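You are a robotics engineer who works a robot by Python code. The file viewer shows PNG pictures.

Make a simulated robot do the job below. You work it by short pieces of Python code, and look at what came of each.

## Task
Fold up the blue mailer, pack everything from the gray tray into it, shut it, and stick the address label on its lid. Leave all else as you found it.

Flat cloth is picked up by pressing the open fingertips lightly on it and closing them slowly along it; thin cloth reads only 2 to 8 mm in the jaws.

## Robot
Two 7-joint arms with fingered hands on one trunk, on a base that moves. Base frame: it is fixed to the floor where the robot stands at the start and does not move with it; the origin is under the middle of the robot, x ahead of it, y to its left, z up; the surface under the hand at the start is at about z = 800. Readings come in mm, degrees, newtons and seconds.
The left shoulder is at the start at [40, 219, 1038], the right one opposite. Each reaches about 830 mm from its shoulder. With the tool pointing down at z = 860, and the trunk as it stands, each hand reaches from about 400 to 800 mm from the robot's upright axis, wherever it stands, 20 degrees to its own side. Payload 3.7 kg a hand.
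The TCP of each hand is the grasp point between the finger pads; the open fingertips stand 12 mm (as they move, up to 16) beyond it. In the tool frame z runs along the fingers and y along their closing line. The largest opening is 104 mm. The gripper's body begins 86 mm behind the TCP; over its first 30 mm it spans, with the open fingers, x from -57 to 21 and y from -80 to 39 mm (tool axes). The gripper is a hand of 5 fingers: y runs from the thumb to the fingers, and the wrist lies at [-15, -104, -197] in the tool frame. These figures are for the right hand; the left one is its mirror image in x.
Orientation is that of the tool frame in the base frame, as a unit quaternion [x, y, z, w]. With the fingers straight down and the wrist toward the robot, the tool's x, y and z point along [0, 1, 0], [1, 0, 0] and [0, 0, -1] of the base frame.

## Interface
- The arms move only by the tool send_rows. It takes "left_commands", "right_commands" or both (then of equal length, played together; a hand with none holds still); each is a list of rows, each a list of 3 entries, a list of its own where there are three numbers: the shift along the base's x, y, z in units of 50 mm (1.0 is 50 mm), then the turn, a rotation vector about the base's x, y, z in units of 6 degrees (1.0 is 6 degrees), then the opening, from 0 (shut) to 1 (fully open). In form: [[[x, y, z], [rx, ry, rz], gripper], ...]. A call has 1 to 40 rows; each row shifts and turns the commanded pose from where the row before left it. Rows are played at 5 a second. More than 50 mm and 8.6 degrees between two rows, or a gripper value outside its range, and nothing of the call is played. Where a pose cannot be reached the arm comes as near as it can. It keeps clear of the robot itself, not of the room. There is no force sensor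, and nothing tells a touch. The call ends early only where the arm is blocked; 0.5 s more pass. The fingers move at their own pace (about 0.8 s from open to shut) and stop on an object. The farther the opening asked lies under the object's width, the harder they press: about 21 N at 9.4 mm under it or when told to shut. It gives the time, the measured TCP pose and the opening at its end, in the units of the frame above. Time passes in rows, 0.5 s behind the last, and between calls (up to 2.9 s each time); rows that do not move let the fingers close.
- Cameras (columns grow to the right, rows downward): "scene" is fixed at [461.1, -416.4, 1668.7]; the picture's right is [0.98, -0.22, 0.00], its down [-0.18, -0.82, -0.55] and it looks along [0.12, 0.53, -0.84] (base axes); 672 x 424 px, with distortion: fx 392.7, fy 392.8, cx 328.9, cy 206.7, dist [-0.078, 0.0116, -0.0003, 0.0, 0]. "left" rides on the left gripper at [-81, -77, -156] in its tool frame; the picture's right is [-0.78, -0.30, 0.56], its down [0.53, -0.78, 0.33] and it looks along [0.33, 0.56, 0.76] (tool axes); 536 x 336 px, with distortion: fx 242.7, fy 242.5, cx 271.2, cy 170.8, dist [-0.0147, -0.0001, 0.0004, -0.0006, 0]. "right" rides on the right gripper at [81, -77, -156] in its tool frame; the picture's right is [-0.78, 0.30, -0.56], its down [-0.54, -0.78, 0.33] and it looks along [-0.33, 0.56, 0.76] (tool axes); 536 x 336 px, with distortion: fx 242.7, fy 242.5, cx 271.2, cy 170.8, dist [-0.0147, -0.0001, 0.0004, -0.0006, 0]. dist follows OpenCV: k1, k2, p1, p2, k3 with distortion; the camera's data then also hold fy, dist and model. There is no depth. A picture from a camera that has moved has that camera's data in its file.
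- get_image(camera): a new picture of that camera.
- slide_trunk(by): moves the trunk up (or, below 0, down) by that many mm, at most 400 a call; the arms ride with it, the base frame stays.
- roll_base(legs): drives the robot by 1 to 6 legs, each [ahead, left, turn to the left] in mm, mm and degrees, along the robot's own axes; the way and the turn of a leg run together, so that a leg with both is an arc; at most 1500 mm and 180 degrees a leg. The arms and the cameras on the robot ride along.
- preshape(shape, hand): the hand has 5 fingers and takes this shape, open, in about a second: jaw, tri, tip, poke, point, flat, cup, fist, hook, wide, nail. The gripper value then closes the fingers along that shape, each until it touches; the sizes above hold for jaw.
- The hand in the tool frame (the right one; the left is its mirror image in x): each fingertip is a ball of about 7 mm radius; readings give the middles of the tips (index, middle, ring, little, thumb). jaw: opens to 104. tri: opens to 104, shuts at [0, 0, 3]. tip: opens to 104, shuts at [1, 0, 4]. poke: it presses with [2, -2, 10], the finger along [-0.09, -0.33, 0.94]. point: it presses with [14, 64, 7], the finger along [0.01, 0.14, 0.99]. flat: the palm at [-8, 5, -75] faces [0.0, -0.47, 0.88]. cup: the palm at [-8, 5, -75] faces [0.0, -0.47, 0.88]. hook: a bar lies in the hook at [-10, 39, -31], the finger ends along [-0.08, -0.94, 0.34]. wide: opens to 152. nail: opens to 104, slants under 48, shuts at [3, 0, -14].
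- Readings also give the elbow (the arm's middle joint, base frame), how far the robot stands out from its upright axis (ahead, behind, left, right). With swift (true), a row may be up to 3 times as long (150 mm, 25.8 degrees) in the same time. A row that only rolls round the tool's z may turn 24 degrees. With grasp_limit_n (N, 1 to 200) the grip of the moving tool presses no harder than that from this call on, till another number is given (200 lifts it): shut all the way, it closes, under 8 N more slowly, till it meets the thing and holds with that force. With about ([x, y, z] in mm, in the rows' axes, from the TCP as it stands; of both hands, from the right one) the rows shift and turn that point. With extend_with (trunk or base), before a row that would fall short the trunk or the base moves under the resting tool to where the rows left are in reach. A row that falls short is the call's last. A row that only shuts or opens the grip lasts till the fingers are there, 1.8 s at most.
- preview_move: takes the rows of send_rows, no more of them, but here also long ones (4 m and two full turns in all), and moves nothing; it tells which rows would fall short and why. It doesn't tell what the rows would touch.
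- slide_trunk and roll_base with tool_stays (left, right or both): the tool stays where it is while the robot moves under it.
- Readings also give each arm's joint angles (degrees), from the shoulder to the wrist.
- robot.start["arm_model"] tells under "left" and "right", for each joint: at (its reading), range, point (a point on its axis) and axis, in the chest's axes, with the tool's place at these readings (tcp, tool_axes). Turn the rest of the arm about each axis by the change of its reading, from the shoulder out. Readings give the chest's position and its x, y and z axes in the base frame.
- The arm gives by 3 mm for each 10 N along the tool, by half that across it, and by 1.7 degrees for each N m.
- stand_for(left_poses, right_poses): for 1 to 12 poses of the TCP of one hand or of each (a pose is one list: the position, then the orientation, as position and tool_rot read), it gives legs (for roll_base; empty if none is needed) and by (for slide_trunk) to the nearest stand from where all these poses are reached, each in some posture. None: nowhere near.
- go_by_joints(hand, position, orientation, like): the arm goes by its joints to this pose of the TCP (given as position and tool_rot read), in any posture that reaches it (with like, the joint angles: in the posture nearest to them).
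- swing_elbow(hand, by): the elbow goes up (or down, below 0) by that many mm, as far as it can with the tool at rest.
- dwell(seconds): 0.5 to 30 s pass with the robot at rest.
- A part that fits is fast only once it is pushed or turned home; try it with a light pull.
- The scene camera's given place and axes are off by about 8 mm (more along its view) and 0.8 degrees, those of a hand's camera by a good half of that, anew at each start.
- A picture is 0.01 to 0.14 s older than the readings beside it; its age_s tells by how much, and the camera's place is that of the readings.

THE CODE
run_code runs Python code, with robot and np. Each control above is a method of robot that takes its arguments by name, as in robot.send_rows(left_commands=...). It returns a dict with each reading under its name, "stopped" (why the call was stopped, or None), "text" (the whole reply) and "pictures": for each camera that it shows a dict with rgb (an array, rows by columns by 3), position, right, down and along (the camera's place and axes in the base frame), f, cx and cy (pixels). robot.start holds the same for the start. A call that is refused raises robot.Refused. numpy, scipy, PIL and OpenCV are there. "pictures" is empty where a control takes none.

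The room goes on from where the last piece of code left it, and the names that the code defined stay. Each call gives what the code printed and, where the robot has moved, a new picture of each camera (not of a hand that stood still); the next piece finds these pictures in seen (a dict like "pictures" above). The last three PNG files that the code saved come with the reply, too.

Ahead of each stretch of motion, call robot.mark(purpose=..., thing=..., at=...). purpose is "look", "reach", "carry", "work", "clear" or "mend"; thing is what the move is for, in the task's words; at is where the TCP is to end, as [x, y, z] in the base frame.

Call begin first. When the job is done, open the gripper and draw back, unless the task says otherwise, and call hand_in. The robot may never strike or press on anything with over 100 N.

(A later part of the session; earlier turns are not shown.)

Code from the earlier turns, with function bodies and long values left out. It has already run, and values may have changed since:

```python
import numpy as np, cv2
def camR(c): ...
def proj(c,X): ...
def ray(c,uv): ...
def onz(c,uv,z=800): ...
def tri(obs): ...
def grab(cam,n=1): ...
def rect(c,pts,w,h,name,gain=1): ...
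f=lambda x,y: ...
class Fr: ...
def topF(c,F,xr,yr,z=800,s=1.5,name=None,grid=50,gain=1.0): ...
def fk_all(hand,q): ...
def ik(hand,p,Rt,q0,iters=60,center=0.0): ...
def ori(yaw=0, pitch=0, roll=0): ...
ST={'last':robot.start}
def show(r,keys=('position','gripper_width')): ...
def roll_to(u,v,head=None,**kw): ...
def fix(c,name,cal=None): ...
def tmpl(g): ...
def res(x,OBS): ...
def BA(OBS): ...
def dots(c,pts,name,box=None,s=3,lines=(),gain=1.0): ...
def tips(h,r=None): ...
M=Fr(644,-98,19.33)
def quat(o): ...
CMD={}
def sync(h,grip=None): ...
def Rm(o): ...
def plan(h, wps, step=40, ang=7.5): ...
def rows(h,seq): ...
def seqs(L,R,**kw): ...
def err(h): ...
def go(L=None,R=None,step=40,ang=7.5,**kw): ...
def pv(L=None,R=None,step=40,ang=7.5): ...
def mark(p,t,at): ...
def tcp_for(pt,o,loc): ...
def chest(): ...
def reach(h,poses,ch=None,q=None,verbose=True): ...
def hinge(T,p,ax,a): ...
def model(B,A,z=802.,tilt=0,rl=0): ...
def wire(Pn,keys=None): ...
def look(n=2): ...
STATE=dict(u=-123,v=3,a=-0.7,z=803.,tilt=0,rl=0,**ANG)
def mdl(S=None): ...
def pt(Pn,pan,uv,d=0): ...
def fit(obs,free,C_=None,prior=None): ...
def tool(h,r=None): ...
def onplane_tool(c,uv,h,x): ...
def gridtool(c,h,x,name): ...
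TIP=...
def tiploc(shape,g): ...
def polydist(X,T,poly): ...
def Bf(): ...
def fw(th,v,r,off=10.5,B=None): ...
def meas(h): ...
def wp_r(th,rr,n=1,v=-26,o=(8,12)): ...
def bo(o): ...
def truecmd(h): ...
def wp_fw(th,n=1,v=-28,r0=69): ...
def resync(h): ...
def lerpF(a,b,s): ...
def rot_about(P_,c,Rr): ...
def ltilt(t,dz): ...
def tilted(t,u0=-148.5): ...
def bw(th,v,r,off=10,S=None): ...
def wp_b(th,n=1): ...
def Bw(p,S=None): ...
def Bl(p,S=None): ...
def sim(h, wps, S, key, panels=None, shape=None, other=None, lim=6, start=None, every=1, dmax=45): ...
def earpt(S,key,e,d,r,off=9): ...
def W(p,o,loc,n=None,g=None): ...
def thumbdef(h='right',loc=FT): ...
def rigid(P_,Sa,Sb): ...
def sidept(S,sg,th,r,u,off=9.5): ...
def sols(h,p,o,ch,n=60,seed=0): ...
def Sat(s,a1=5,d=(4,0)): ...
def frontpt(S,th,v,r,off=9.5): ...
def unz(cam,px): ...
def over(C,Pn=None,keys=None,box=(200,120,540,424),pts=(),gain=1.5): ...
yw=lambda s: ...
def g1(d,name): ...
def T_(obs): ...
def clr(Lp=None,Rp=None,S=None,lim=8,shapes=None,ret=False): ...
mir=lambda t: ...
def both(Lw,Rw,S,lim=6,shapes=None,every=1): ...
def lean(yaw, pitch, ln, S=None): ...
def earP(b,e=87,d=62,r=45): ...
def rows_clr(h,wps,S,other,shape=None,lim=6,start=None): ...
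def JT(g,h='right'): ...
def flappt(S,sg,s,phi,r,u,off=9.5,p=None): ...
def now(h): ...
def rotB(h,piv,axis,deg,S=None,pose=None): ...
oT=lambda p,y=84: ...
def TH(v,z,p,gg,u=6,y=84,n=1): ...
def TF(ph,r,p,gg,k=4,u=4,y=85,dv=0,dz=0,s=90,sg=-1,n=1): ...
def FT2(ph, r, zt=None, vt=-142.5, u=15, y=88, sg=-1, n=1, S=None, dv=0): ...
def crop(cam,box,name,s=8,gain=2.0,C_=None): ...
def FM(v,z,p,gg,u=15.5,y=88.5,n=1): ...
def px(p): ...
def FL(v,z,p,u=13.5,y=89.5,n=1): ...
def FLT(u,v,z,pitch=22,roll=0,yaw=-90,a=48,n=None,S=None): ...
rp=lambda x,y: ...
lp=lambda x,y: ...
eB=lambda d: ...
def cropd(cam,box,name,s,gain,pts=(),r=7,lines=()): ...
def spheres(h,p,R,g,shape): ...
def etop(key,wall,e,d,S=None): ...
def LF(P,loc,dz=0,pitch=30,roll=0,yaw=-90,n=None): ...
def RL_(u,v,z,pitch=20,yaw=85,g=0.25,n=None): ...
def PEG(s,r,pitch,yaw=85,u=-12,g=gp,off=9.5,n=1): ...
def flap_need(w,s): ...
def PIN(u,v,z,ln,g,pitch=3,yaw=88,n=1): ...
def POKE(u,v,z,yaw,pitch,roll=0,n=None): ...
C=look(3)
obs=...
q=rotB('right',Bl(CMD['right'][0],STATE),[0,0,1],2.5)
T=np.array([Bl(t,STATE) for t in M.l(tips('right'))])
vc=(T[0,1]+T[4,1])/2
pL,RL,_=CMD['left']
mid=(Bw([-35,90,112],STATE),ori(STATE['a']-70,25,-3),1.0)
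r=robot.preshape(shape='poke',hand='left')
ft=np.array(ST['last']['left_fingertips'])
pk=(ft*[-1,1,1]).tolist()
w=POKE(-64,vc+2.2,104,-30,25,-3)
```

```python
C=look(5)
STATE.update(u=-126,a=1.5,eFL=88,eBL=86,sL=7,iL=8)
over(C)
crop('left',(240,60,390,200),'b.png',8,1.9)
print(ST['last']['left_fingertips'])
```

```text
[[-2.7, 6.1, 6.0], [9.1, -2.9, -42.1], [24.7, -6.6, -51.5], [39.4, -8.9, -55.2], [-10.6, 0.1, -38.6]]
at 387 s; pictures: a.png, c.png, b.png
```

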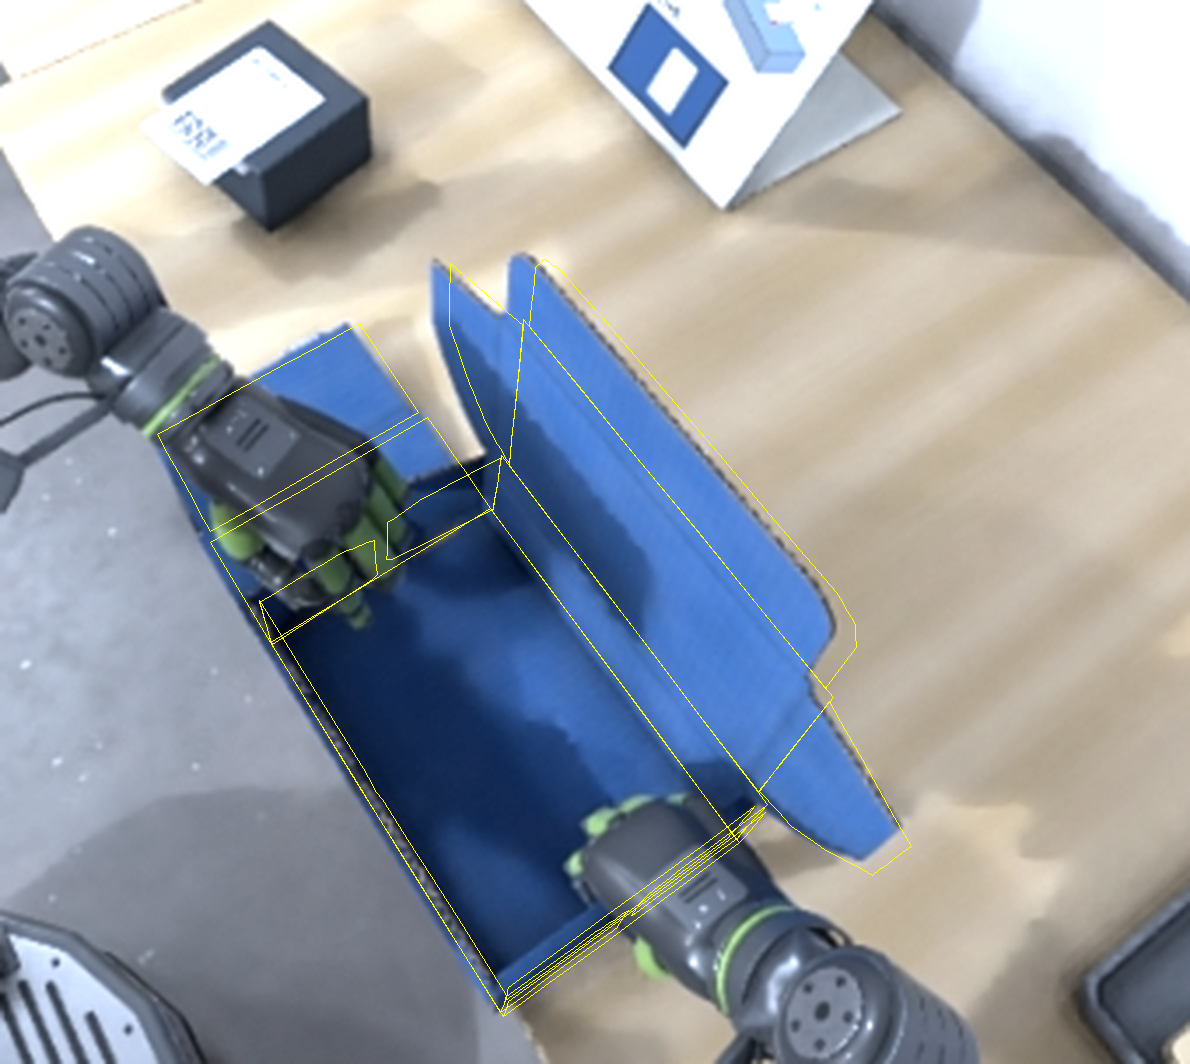

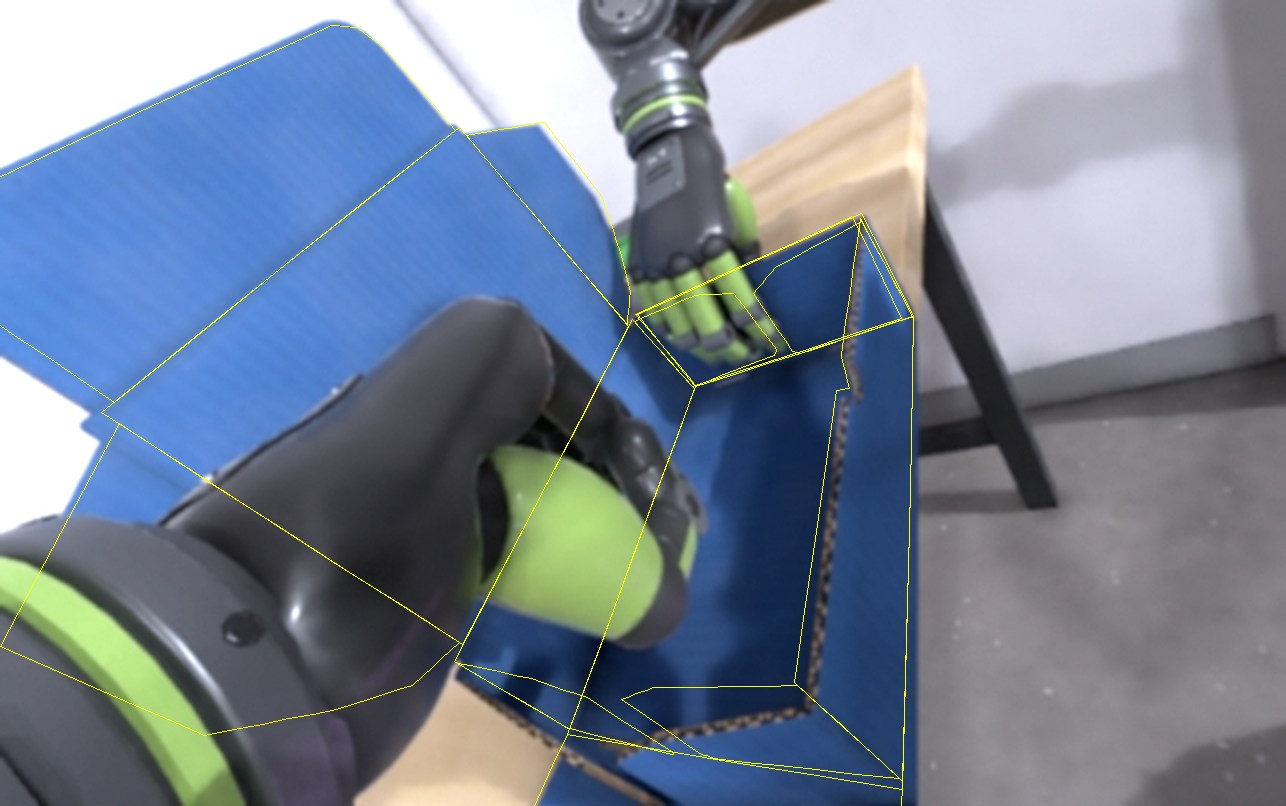

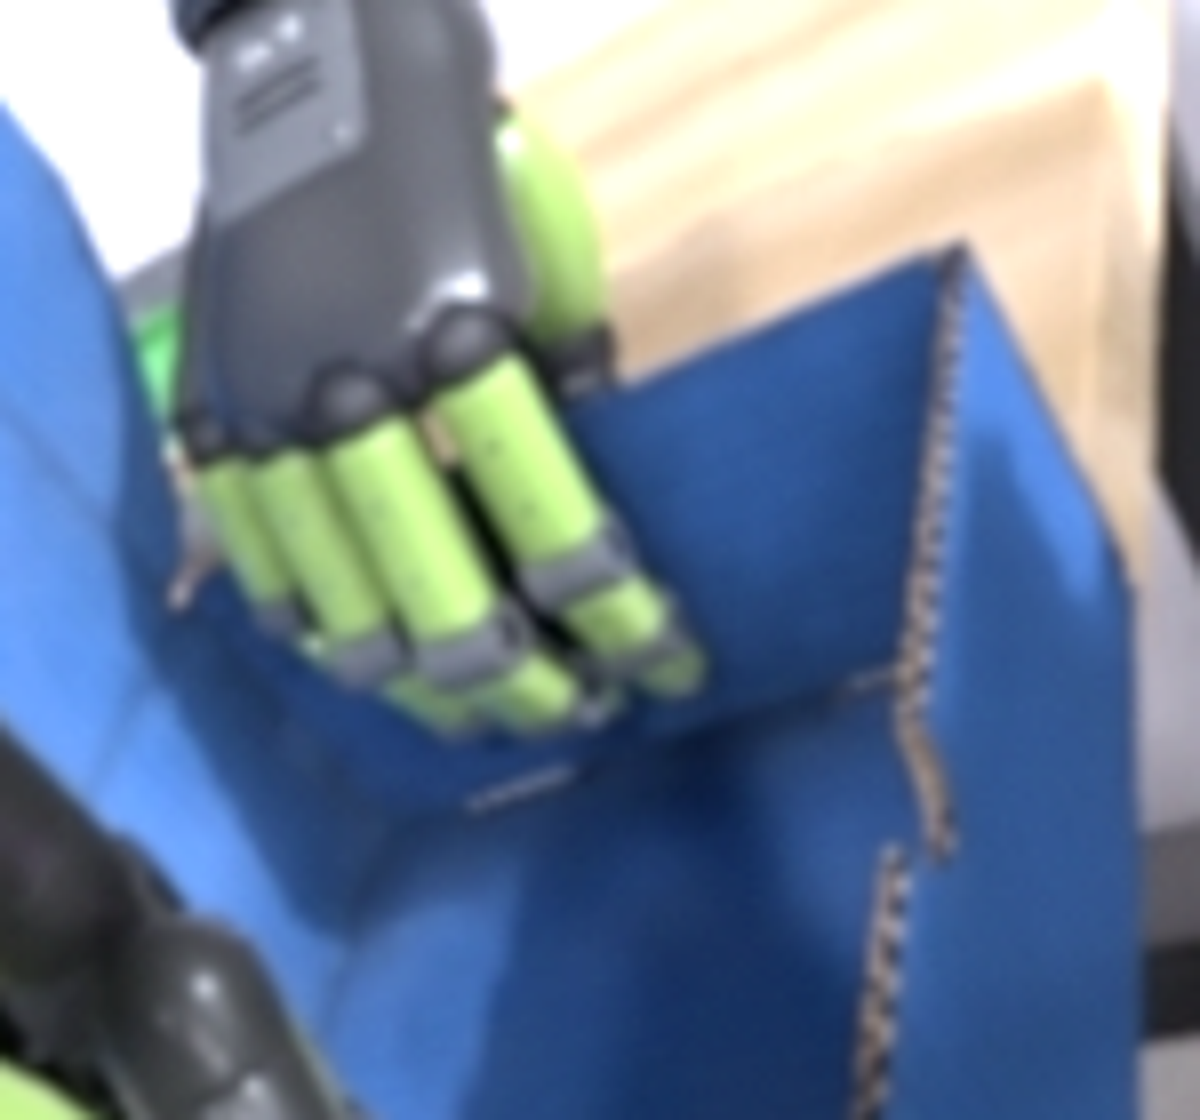

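```python
obs=[('left','f',(-163,129),(811,710)),('left','f',(-163,-129),(863,222)),('left','base',(-85.5,-131.5),(917,319)),('left','base',((-85.5,-131.5),(-85.5,131.5)),(918,790)),('left','b',(163,129),(457,677)),('left','dR',(300,-189.6),(540,124)),('left','lid',(330,-121),(452,124)),('left','lid',(330,121),(80,425)),('left','eFL',((-161,129),(-157,186)),(680,736)),('left','eBL',((161,129),(157,186)),(560,752)),
('scene','dL',(300,189.6),(433,259)),('scene','dR',(300,-189.6),(902,826)),('scene','dR',(236,-189.6),(862,860)),('scene','f',(-163,-129),(500,1003)),('scene','iL',(80,292.7),(349,323)),('scene','sL',(85.5,210),(419,415)),('scene','lid',(330,121),(505,315)),('scene','lid',(330,-121),(808,680)),('scene','b',(163,129),(487,456))]
fit(obs,['u','v','a','z','rl','f','b','sL','iL','eFL','eBL','dR','lid'])
T=np.array([Bl(t,STATE) for t in M.l(tips('right'))]); vc=(T[0,1]+T[4,1])/2; print('fold centre',vc,T.round(1).tolist())
over(C)
```

```text
{'u': -130.1, 'v': -38.3, 'a': 1.9, 'z': 801.6, 'rl': -0.6, 'f': 90.3, 'b': 89.1, 'sL': 6.0, 'iL': 9.6, 'eFL': 77.9, 'eBL': 75.4, 'dR': -1.2, 'lid': -0.6} res [1.2 1.8 0.5 0.5 0.5 1.8 0.9 1.5 0.  0.  0.6 0.7 0.  4.5 0.5 0.9 0.7 1.9
 1.1]
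fold centre -130.03887189667697 [[-3.3, -120.7, 25.9], [14.7, -119.5, 27.7], [30.7, -119.4, 30.0], [46.8, -119.4, 42.8], [4.2, -139.3, 26.7]]
at 387 s; pictures: a.png, b.png, c.png
```

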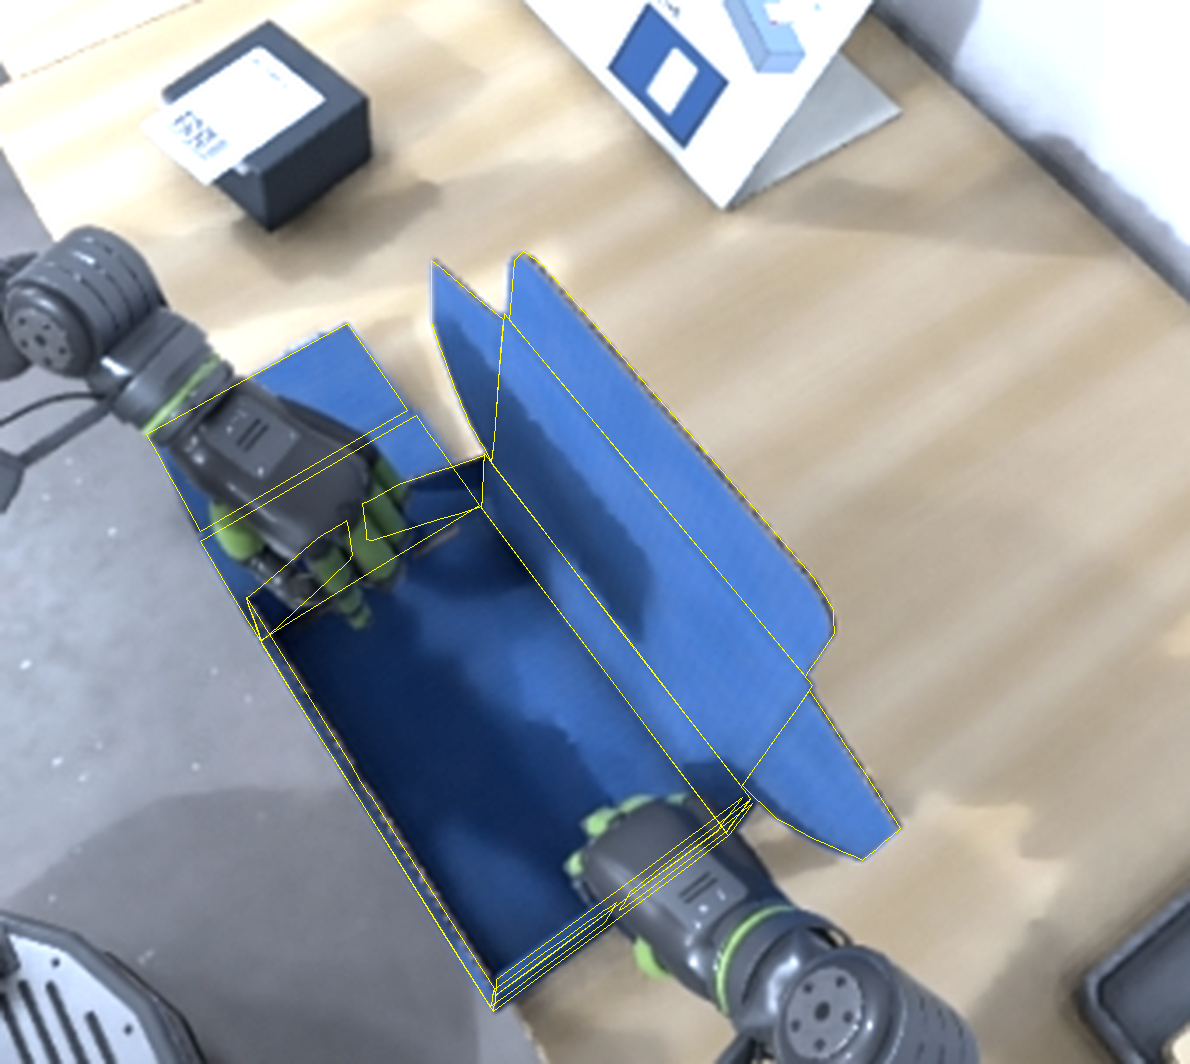

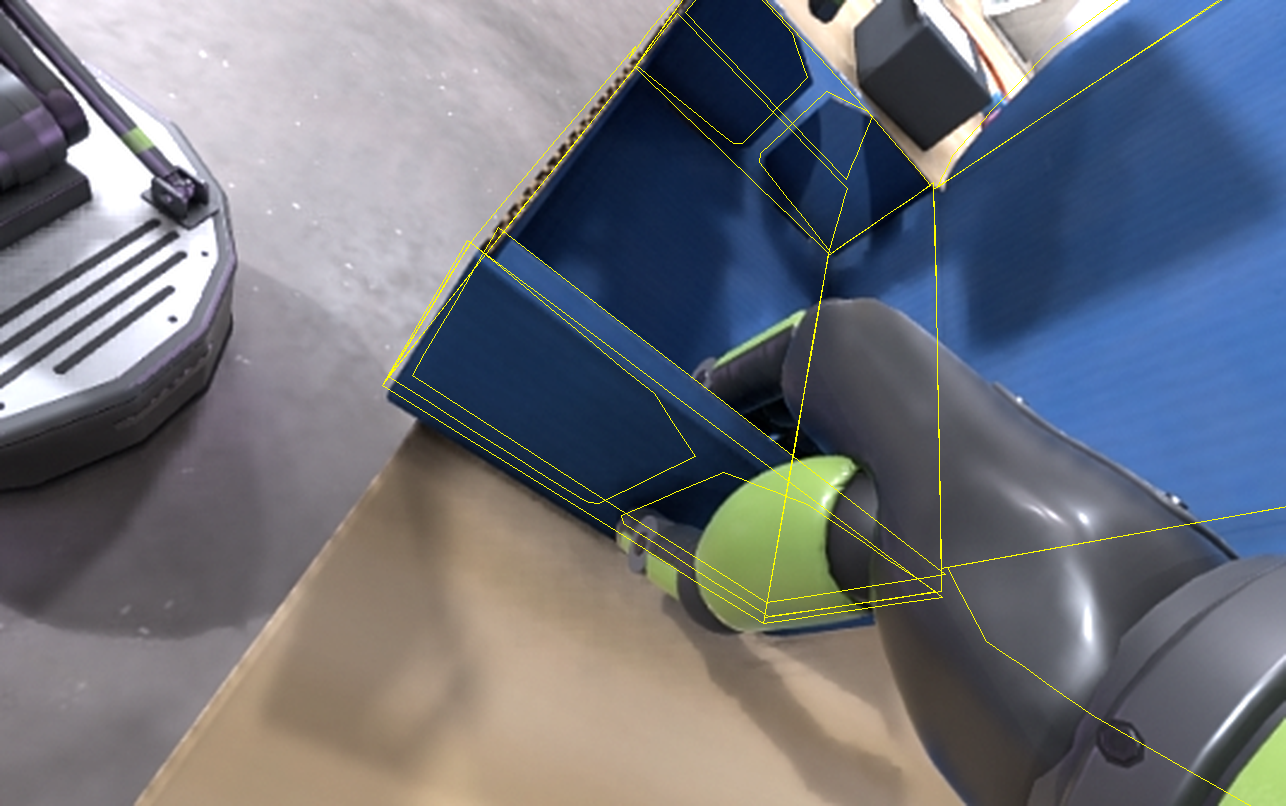

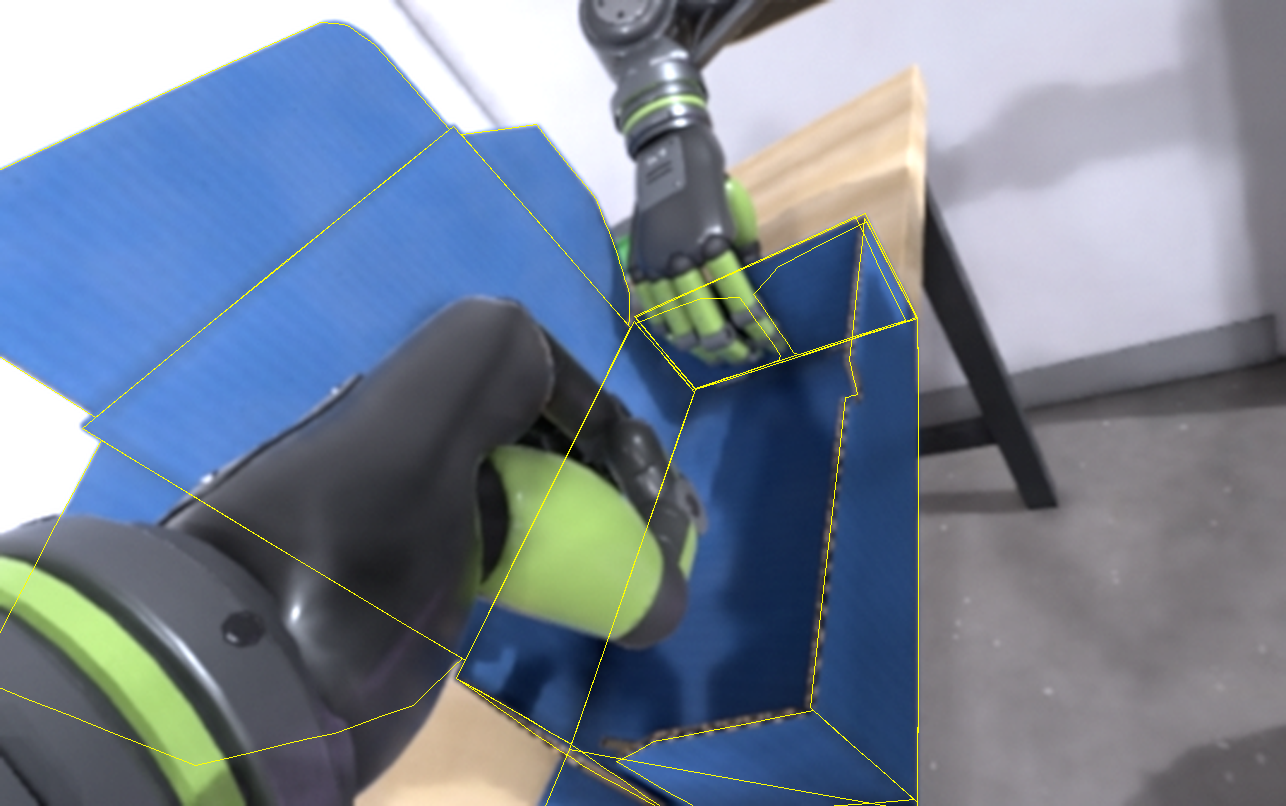

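```python
STATE.update(z=801,rl=0)
PK=np.array([-2.6,0.3,3.4])
w=POKE(-63,-127.5,101,-30,25,-3)
mark('reach','blue mailer: top of the right fold',w[0])
go([(w[0]+eB([-10,40,10]),w[1],1.0,5),w+(3,)],None)
print(ST['last']['left_fingertips']); print([Bl(t,STATE).round(1).tolist() for t in M.l(tips('left'))])
C=look(4)
T=M.l(tips('left'))[:1]
E=[[Bw([u_,v_,z_],STATE) for u_ in (-82,-30)] for v_,z_ in ((-134.5,77.5),(-127.5,82),(-127.5,79))]
cropd('right',(170,40,330,190),'a.png',7,1.8,T,7,E)
cropd('left',(220,120,400,290),'b.png',6,1.8,T,7,E)
```

```text
t 389.5 stopped None base [-3.9, -332.2, 18.8] chest [-0.8, -333.9, 1034.7]
  left M [-187.9 -165.4  905.2] w 0.0 poke q [60, -2, -58, 102, 13, -82, 48]
  right M [-121.9 -172.6  831.2] w 10.8 jaw q [74, 30, -57, 59, 102, -89, -68]
  err left [ 1.2 -0.9 -1.1] [ 0.  -0.1 -0.1] tips [[-187.4, -169.1, 902.9], [-203.3, -144.6, 945.8], [-207.4, -159.8, 941.7]]
[[-2.9, 0.9, 3.1], [9.0, -3.9, -47.2], [24.7, -7.4, -54.9], [37.4, -9.1, -61.5], [-6.1, -2.7, -41.3]]
[[-61.6, -128.9, 100.4], [-76.7, -103.8, 143.3], [-74.3, -86.8, 148.0], [-71.5, -73.4, 152.6], [-81.3, -118.9, 139.2]]
at 390 s; pictures: scene, left, a.png, b.png
```

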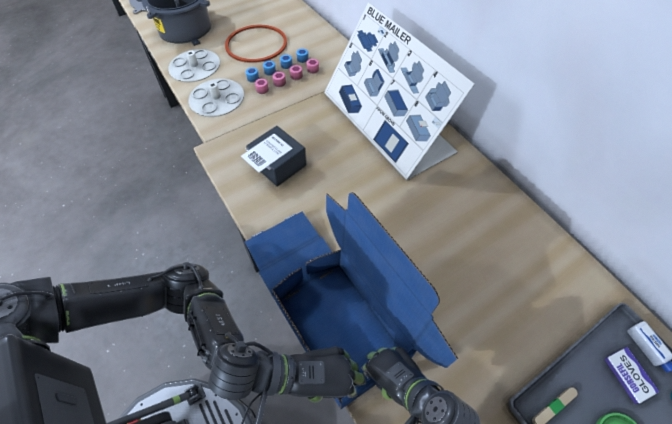

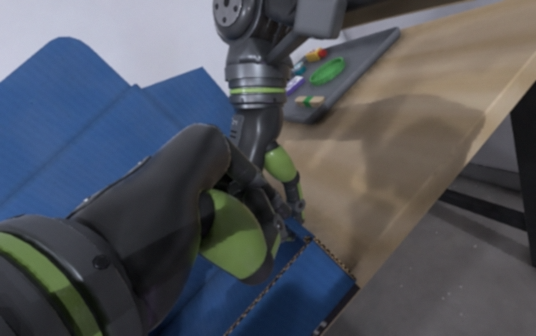

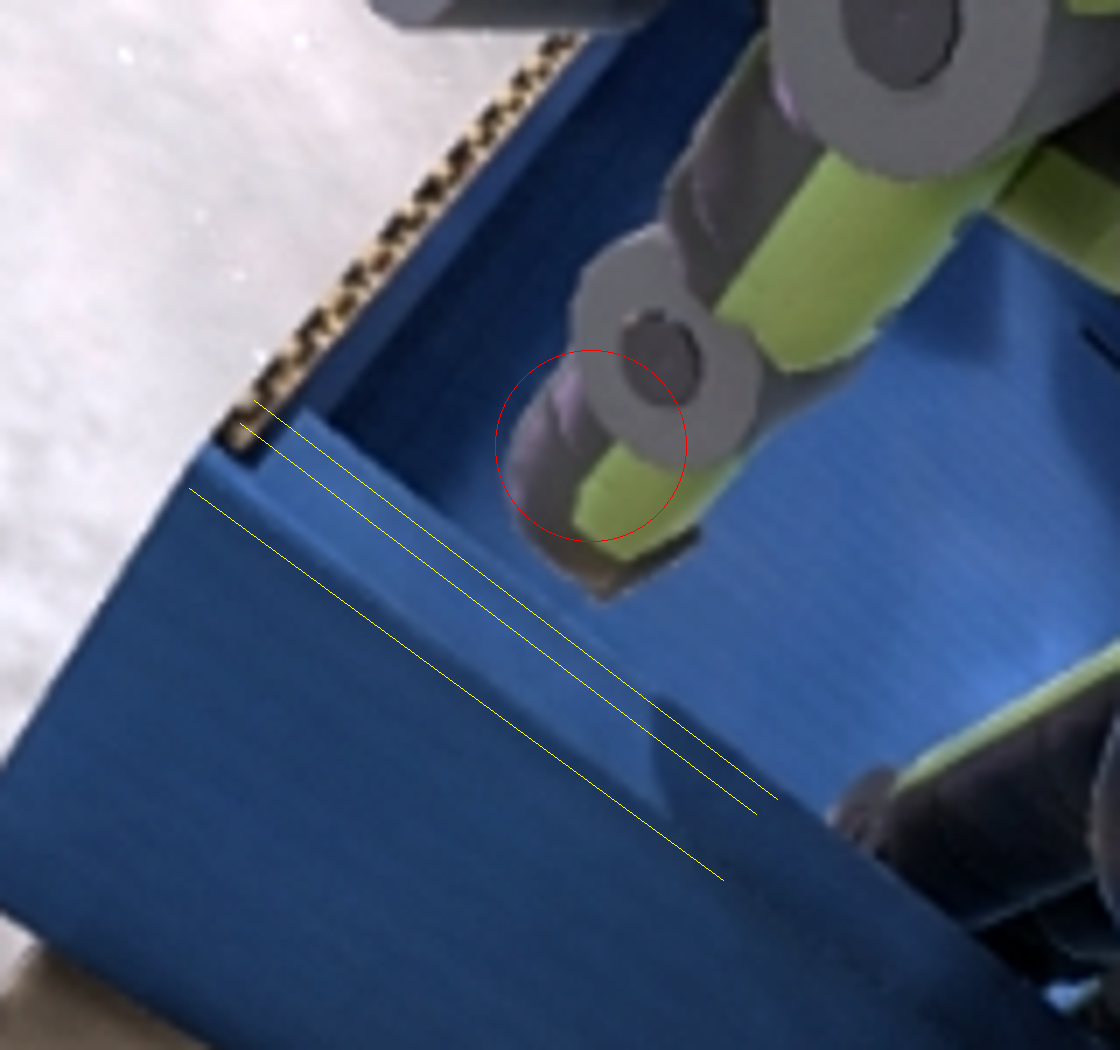

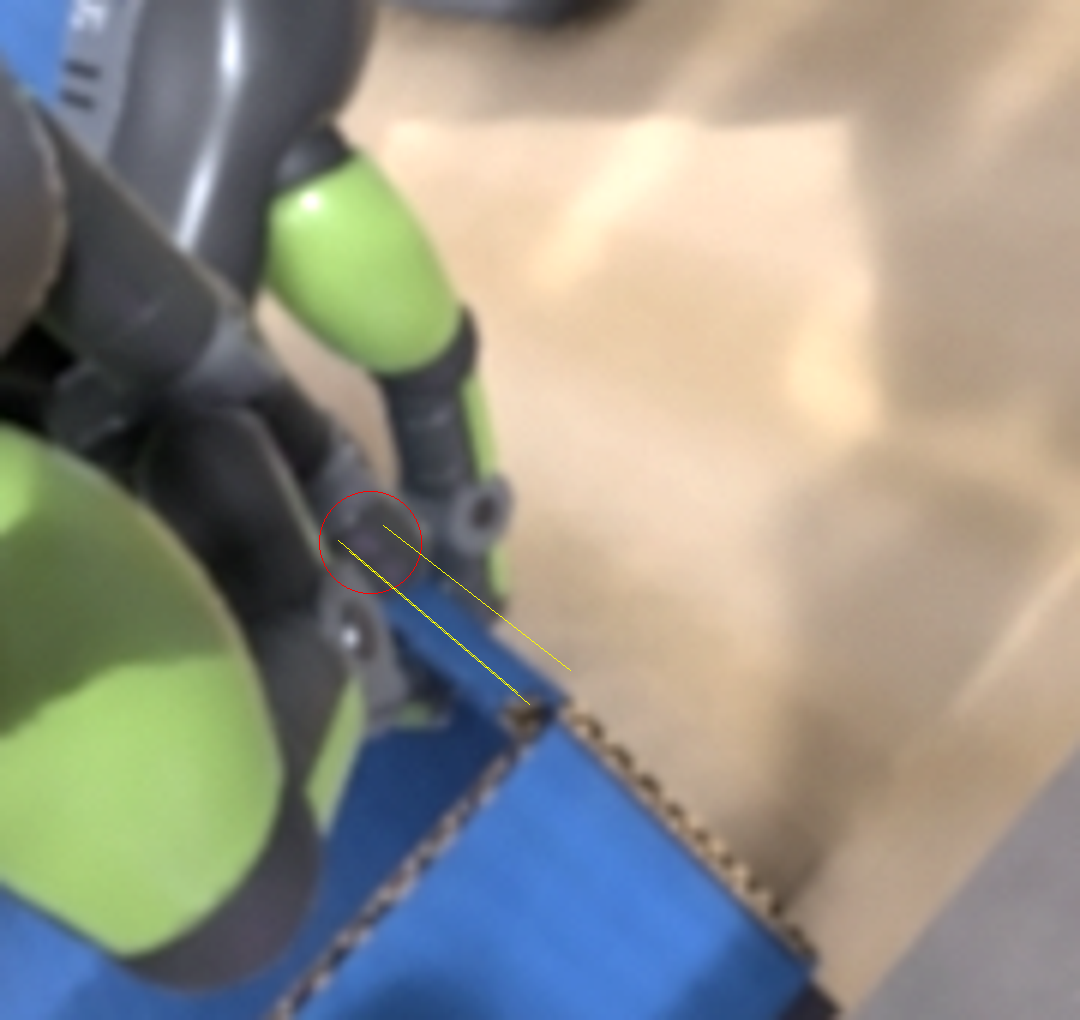

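```python
w1=POKE(-63,-124.5,92,-30,25,-3); w2=POKE(-63,-124.5,78,-30,25,-3)
mark('work','blue mailer: press the right tabs into their slots',w2[0])
pR=CMD['right'][0].copy()
go([w1+(2,),w2+(3,),(None,None,None,1)],[(None,None,None,3),(pR+[0,0,-3],None,None,2)])
print(ST['last']['left_fingertips'],ST['last']['right_fingertips']); print([Bl(t,STATE).round(1).tolist() for t in M.l(tips('left'))][0])
C=look(4)
T=M.l(tips('left'))[:1]
cropd('right',(170,40,330,190),'a.png',7,1.8,T,7,E)
cropd('left',(220,120,400,290),'b.png',6,1.8,T,7,E)
```

```text
t 391.2 stopped None base [-3.8, -332.1, 18.8] chest [-2.9, -332.8, 1035.9]
  left M [-188.1 -163.4  891.4] w 0.0 poke q [57, 0, -59, 103, 11, -79, 48]
  right M [-122.8 -171.6  830.1] w 10.3 jaw q [74, 30, -56, 58, 102, -89, -68]
  err left [ 1.1 -1.9  8.1] [-0.8 -0.9 -0. ] tips [[-186.3, -167.2, 889.0], [-204.2, -142.0, 931.5], [-208.2, -157.3, 927.6]]
  err right [-0.5  0.1  0.6] [ 0.  -0.   0.1] tips [[-130.6, -158.6, 827.2], [-112.7, -156.7, 829.0], [-122.5, -176.9, 828.0]]
[[-2.3, 1.9, 3.8], [9.0, -3.9, -47.2], [24.7, -7.4, -54.9], [37.4, -9.1, -61.5], [-6.1, -2.7, -41.3]] [[7.0, 13.3, 3.6], [-11.0, 14.2, 1.9], [-27.0, 14.0, -0.4], [-41.6, 12.1, -12.4], [0.0, -5.4, 1.8]]
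[-60.4, -127.0, 86.5]
at 391 s; pictures: scene, left, a.png, b.png
```

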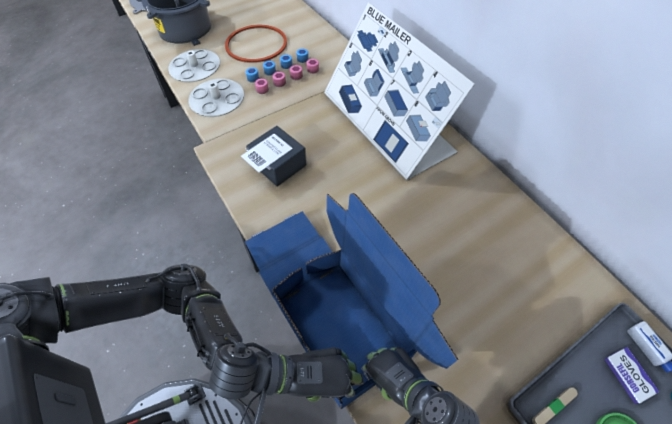

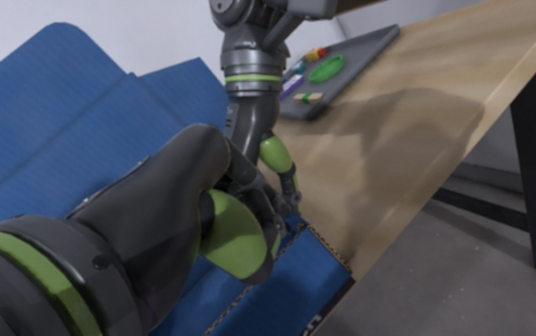

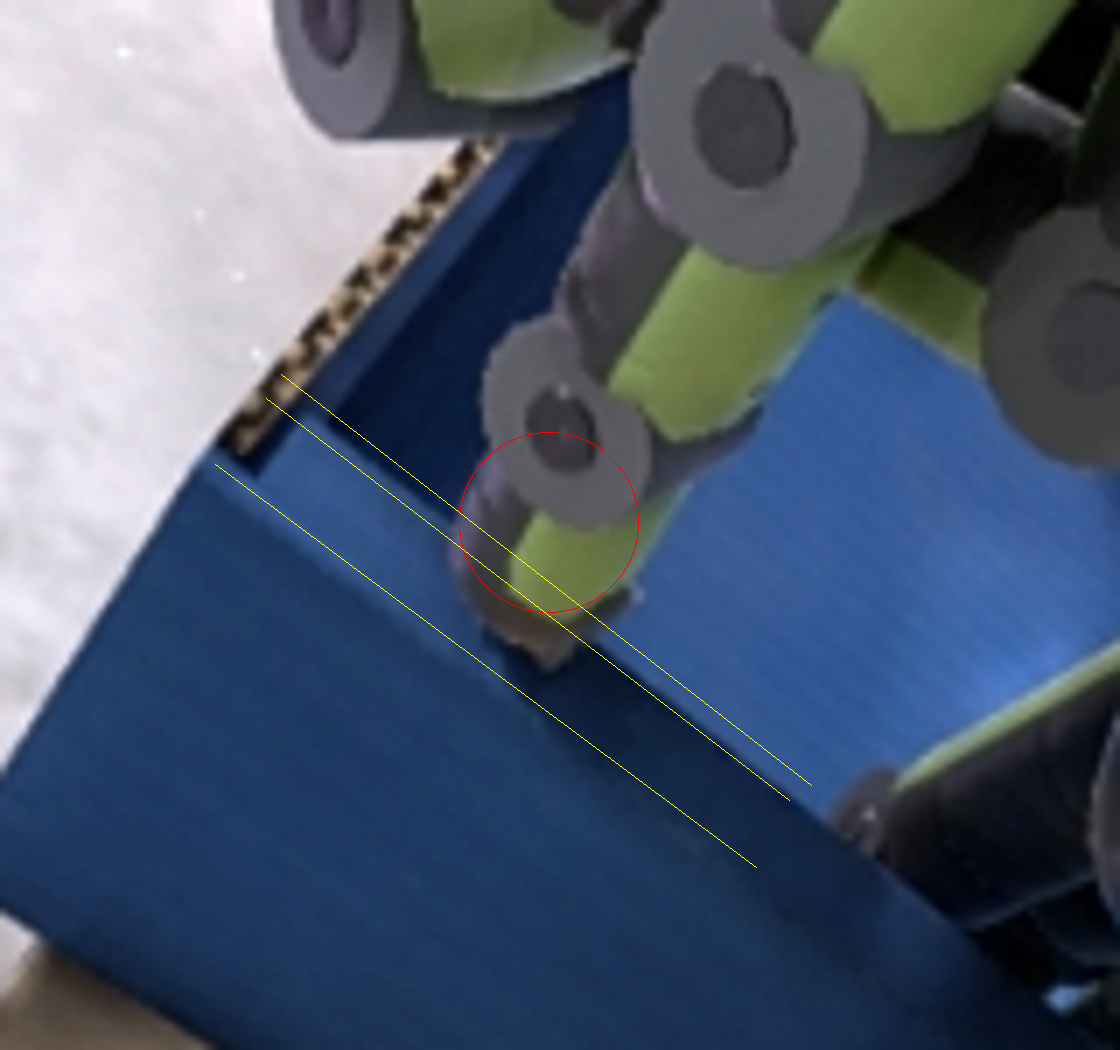

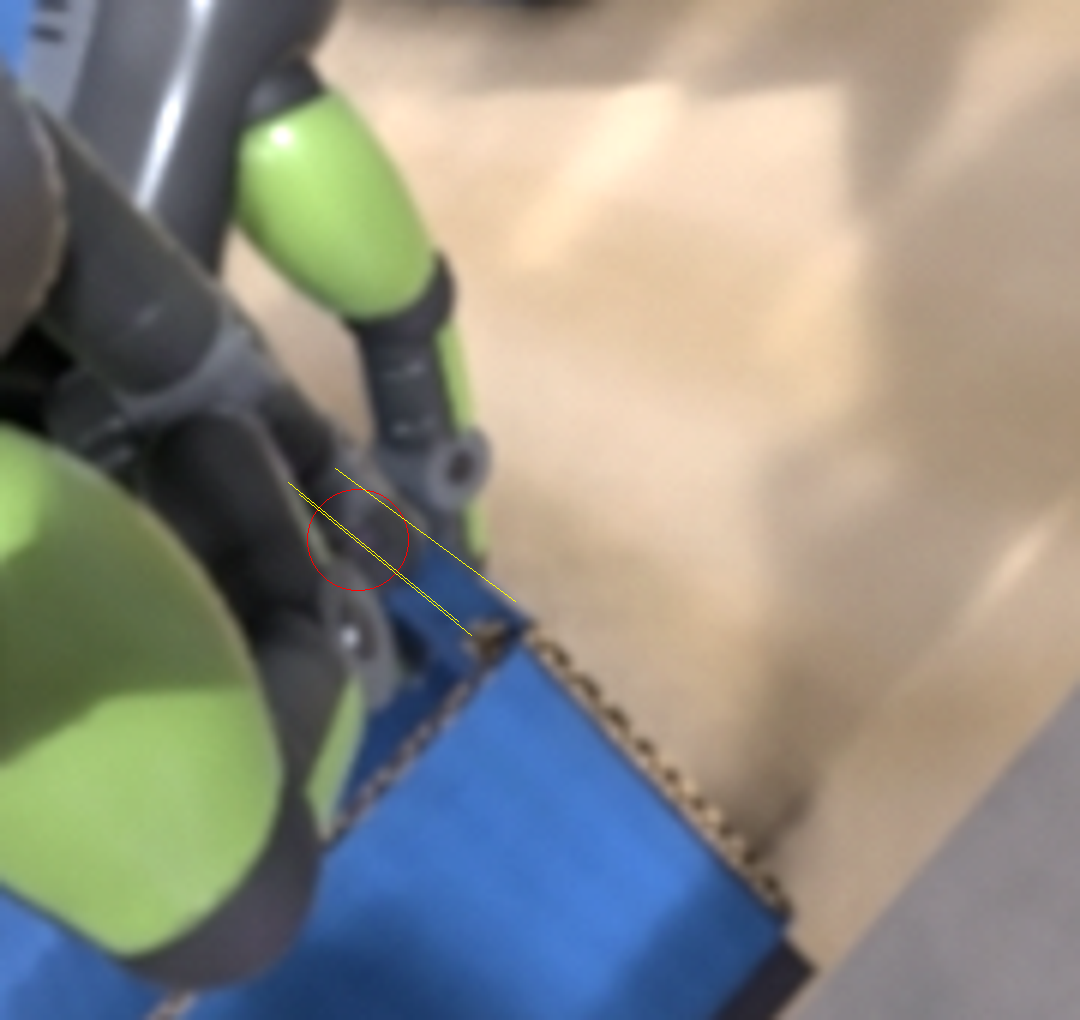

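```python
w=POKE(-25,-35,112,-45,22,0)
mark('clear','blue mailer: top of the right fold',w[0])
go([POKE(-63,-124,104,-30,25,-3,2),w+(3,)],[(pR,None,None,2)])
C=look(6)
E=[[Bw([u_,v_,z_],STATE) for u_ in (-80,80)] for v_,z_ in ((-123.5,0.5),(-113.5,0.5))]
cropd('left',(200,60,420,260),'a.png',6,2.0,[],7,[])
cropd('left',(200,60,420,260),'b.png',6,2.0,M.l(tips('right')),7,E)
print(Bl(M.l(np.array(C['left']['position'])),STATE), ST['last']['right_fingertips'])
```

```text
t 393.3 stopped None base [-3.9, -332.2, 18.8] chest [-0.9, -332.1, 1035.9]
  left M [-153.5  -72.1  916.7] w 0.0 poke q [62, 16, -50, 104, 41, -71, 24]
  right M [-123.1 -171.2  831.5] w 10.2 jaw q [74, 30, -56, 59, 102, -89, -68]
  err left [-0.2 -0.9 -0.8] [ 0.2  0.1 -0. ] tips [[-155.3, -74.2, 914.2], [-162.8, -51.1, 959.1], [-170.7, -64.3, 954.0]]
  err right [-0.8  0.5 -1. ] [ 0.  -0.   0.1] tips [[-130.6, -158.4, 829.3], [-112.7, -157.5, 829.8], [-122.8, -176.5, 829.4]]
[-178.00235635    5.03277186  232.08478107] [[6.7, 13.1, 2.9], [-11.2, 13.0, 2.4], [-27.0, 14.0, -0.4], [-41.6, 12.1, -12.4], [0.0, -5.4, 1.8]]
at 393 s; pictures: scene, left, a.png, b.png
```

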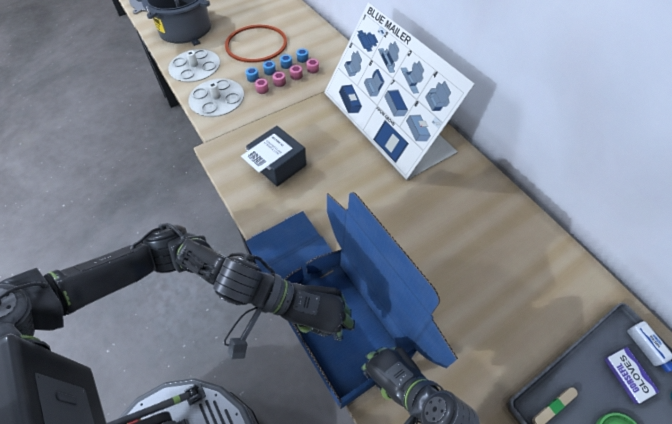

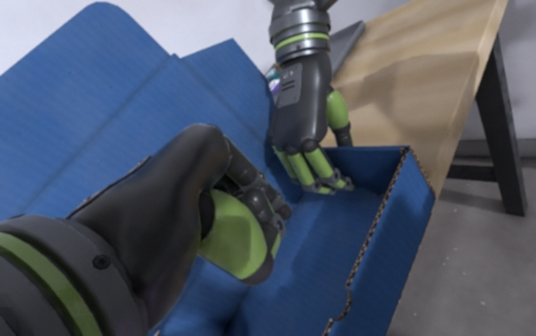

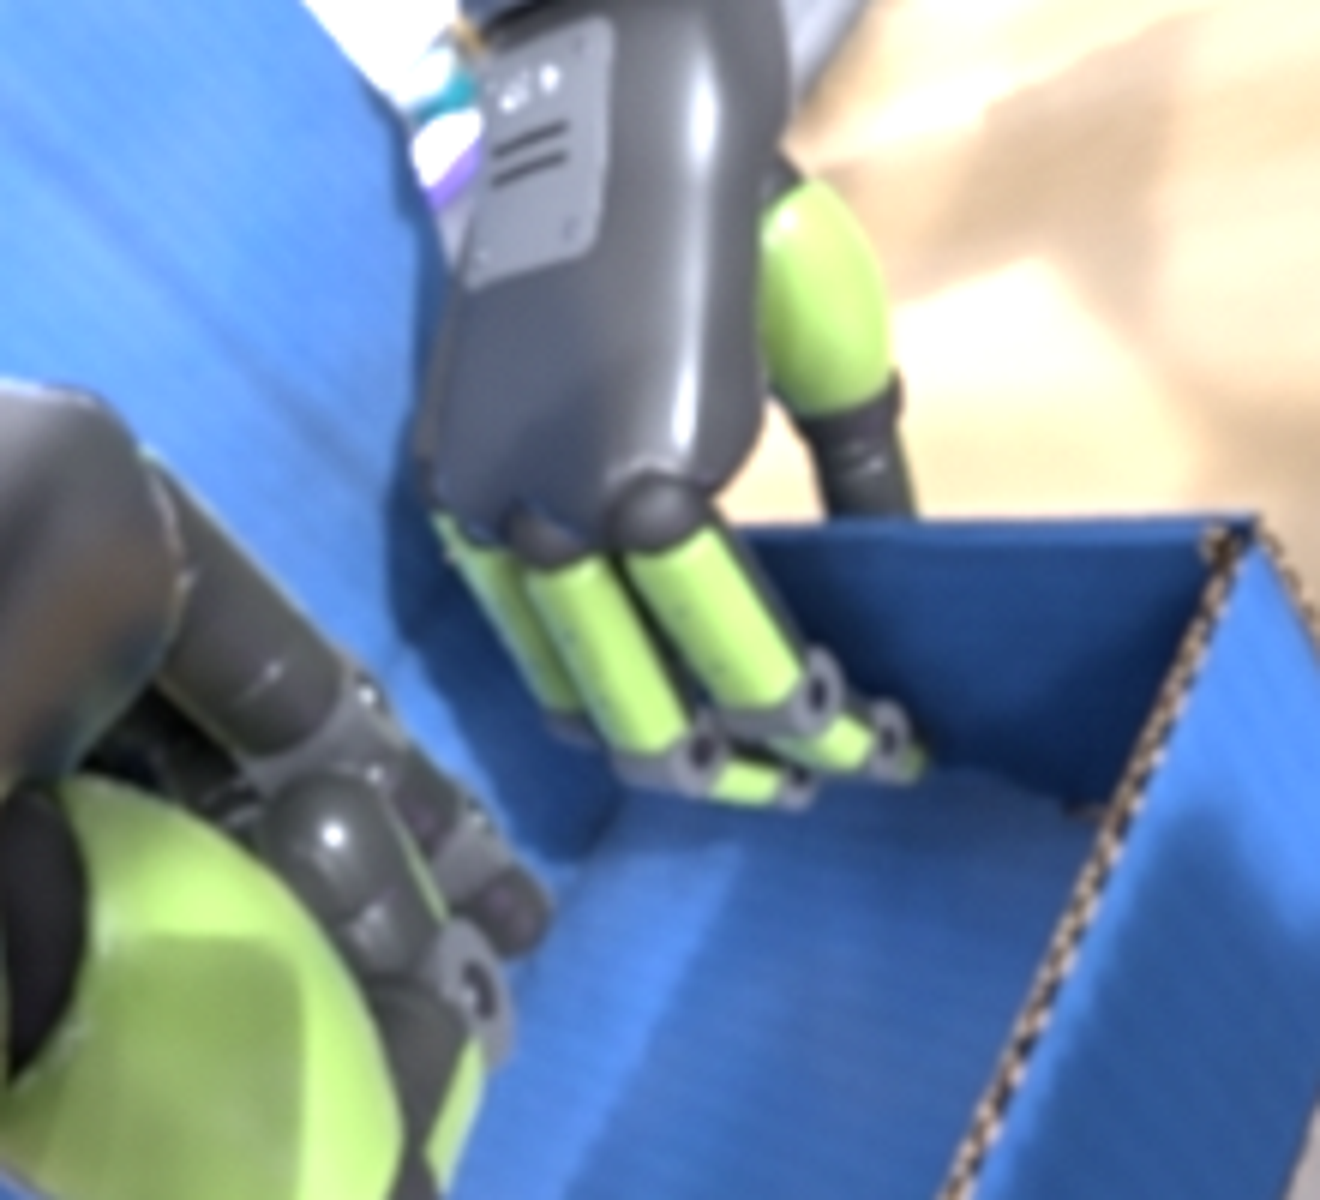

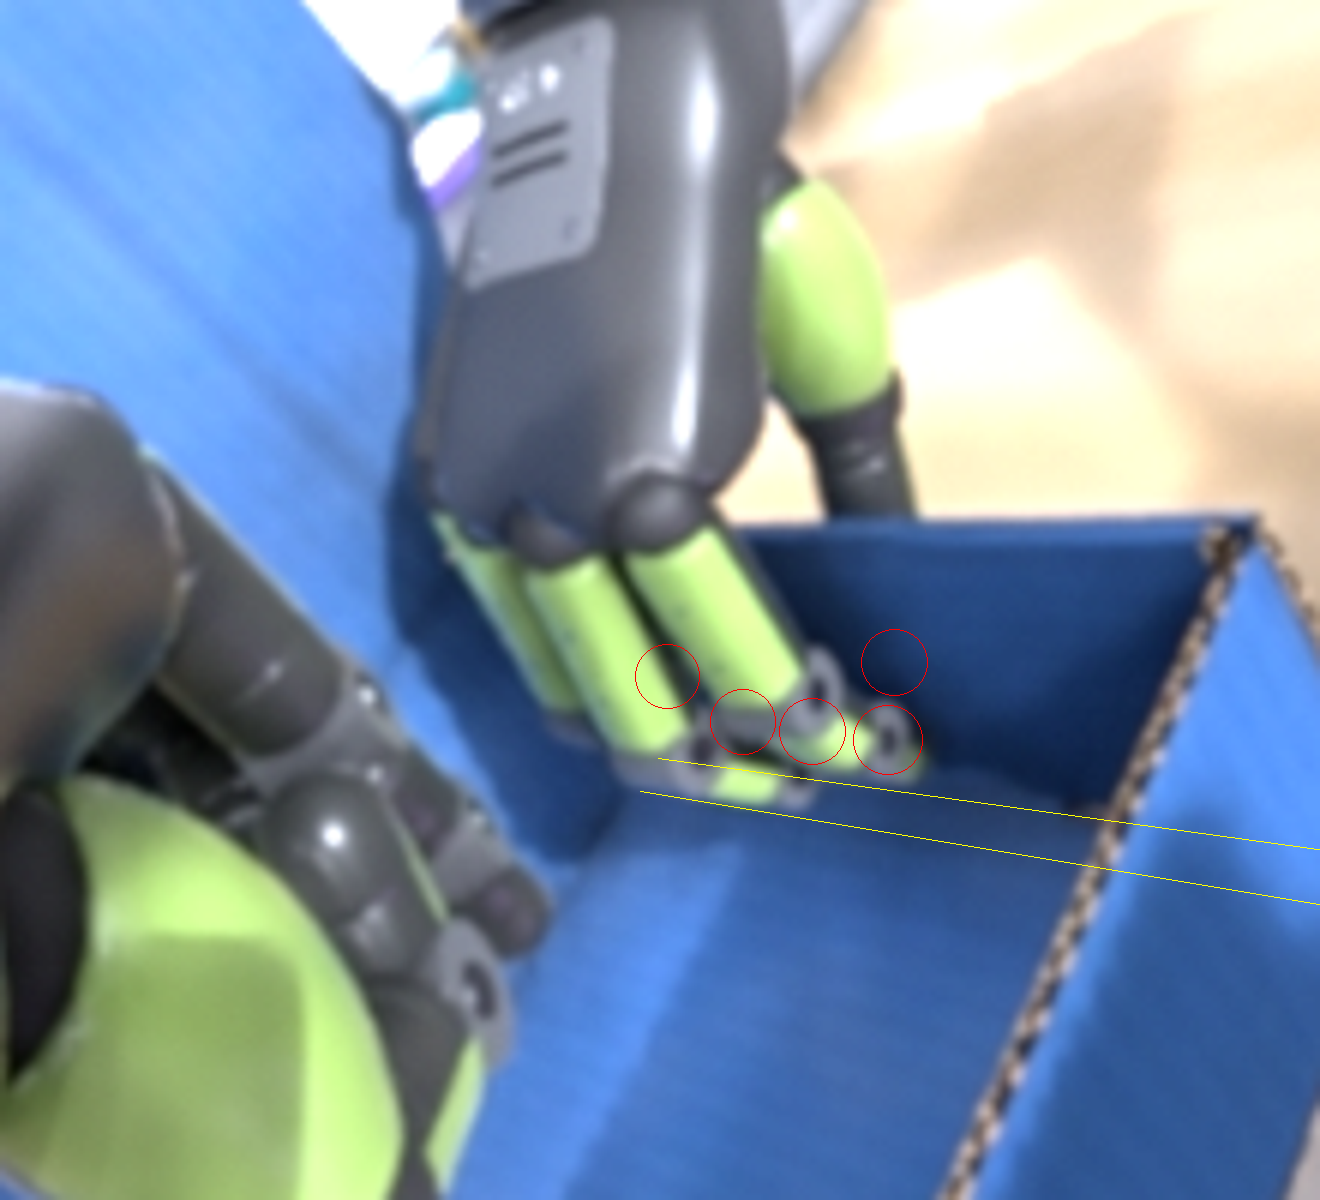

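```python
C=look(1)
over(C)
print(STATE)
print(CMD)
```

```text
{'u': -130.0504291098956, 'v': -38.301630885054166, 'a': 1.8635145136106115, 'z': 801, 'tilt': 0, 'rl': 0, 'f': 90.30365981659381, 'b': 89.10841401341749, 'lid': -0.5666396372608435, 'tuck': 0, 'dL': 0.3635919751854254, 'dR': -1.2458310059423845, 'eFL': 77.88261338458517, 'eFR': 90, 'eBL': 75.38005171749343, 'eBR': 90, 'sL': 5.963258939694076, 'sR': 89.71239167435111, 'iL': 9.586585263699009, 'iR': 180, 'pR': 60}
{'left': [array([-153.25373459,  -71.13776072,  917.54004313]), array([[ 6.83738597e-01,  6.76591116e-01,  2.73360555e-01],
       [ 7.29727025e-01, -6.33951387e-01, -2.56132986e-01],
       [-3.68192608e-18,  3.74606593e-01, -9.27183855e-01]]), 1.0], 'right': [array([-122.31546052, -171.7144317 ,  832.5       ]), array([[-9.98474175e-01, -5.51449870e-02, -2.89002631e-03],
       [-5.52206650e-02,  9.97105801e-01,  5.22561007e-02],
       [ 2.05364836e-19,  5.23359562e-02, -9.98629535e-01]]), 0.0]}
at 393 s; pictures: a.png, b.png, c.png
```

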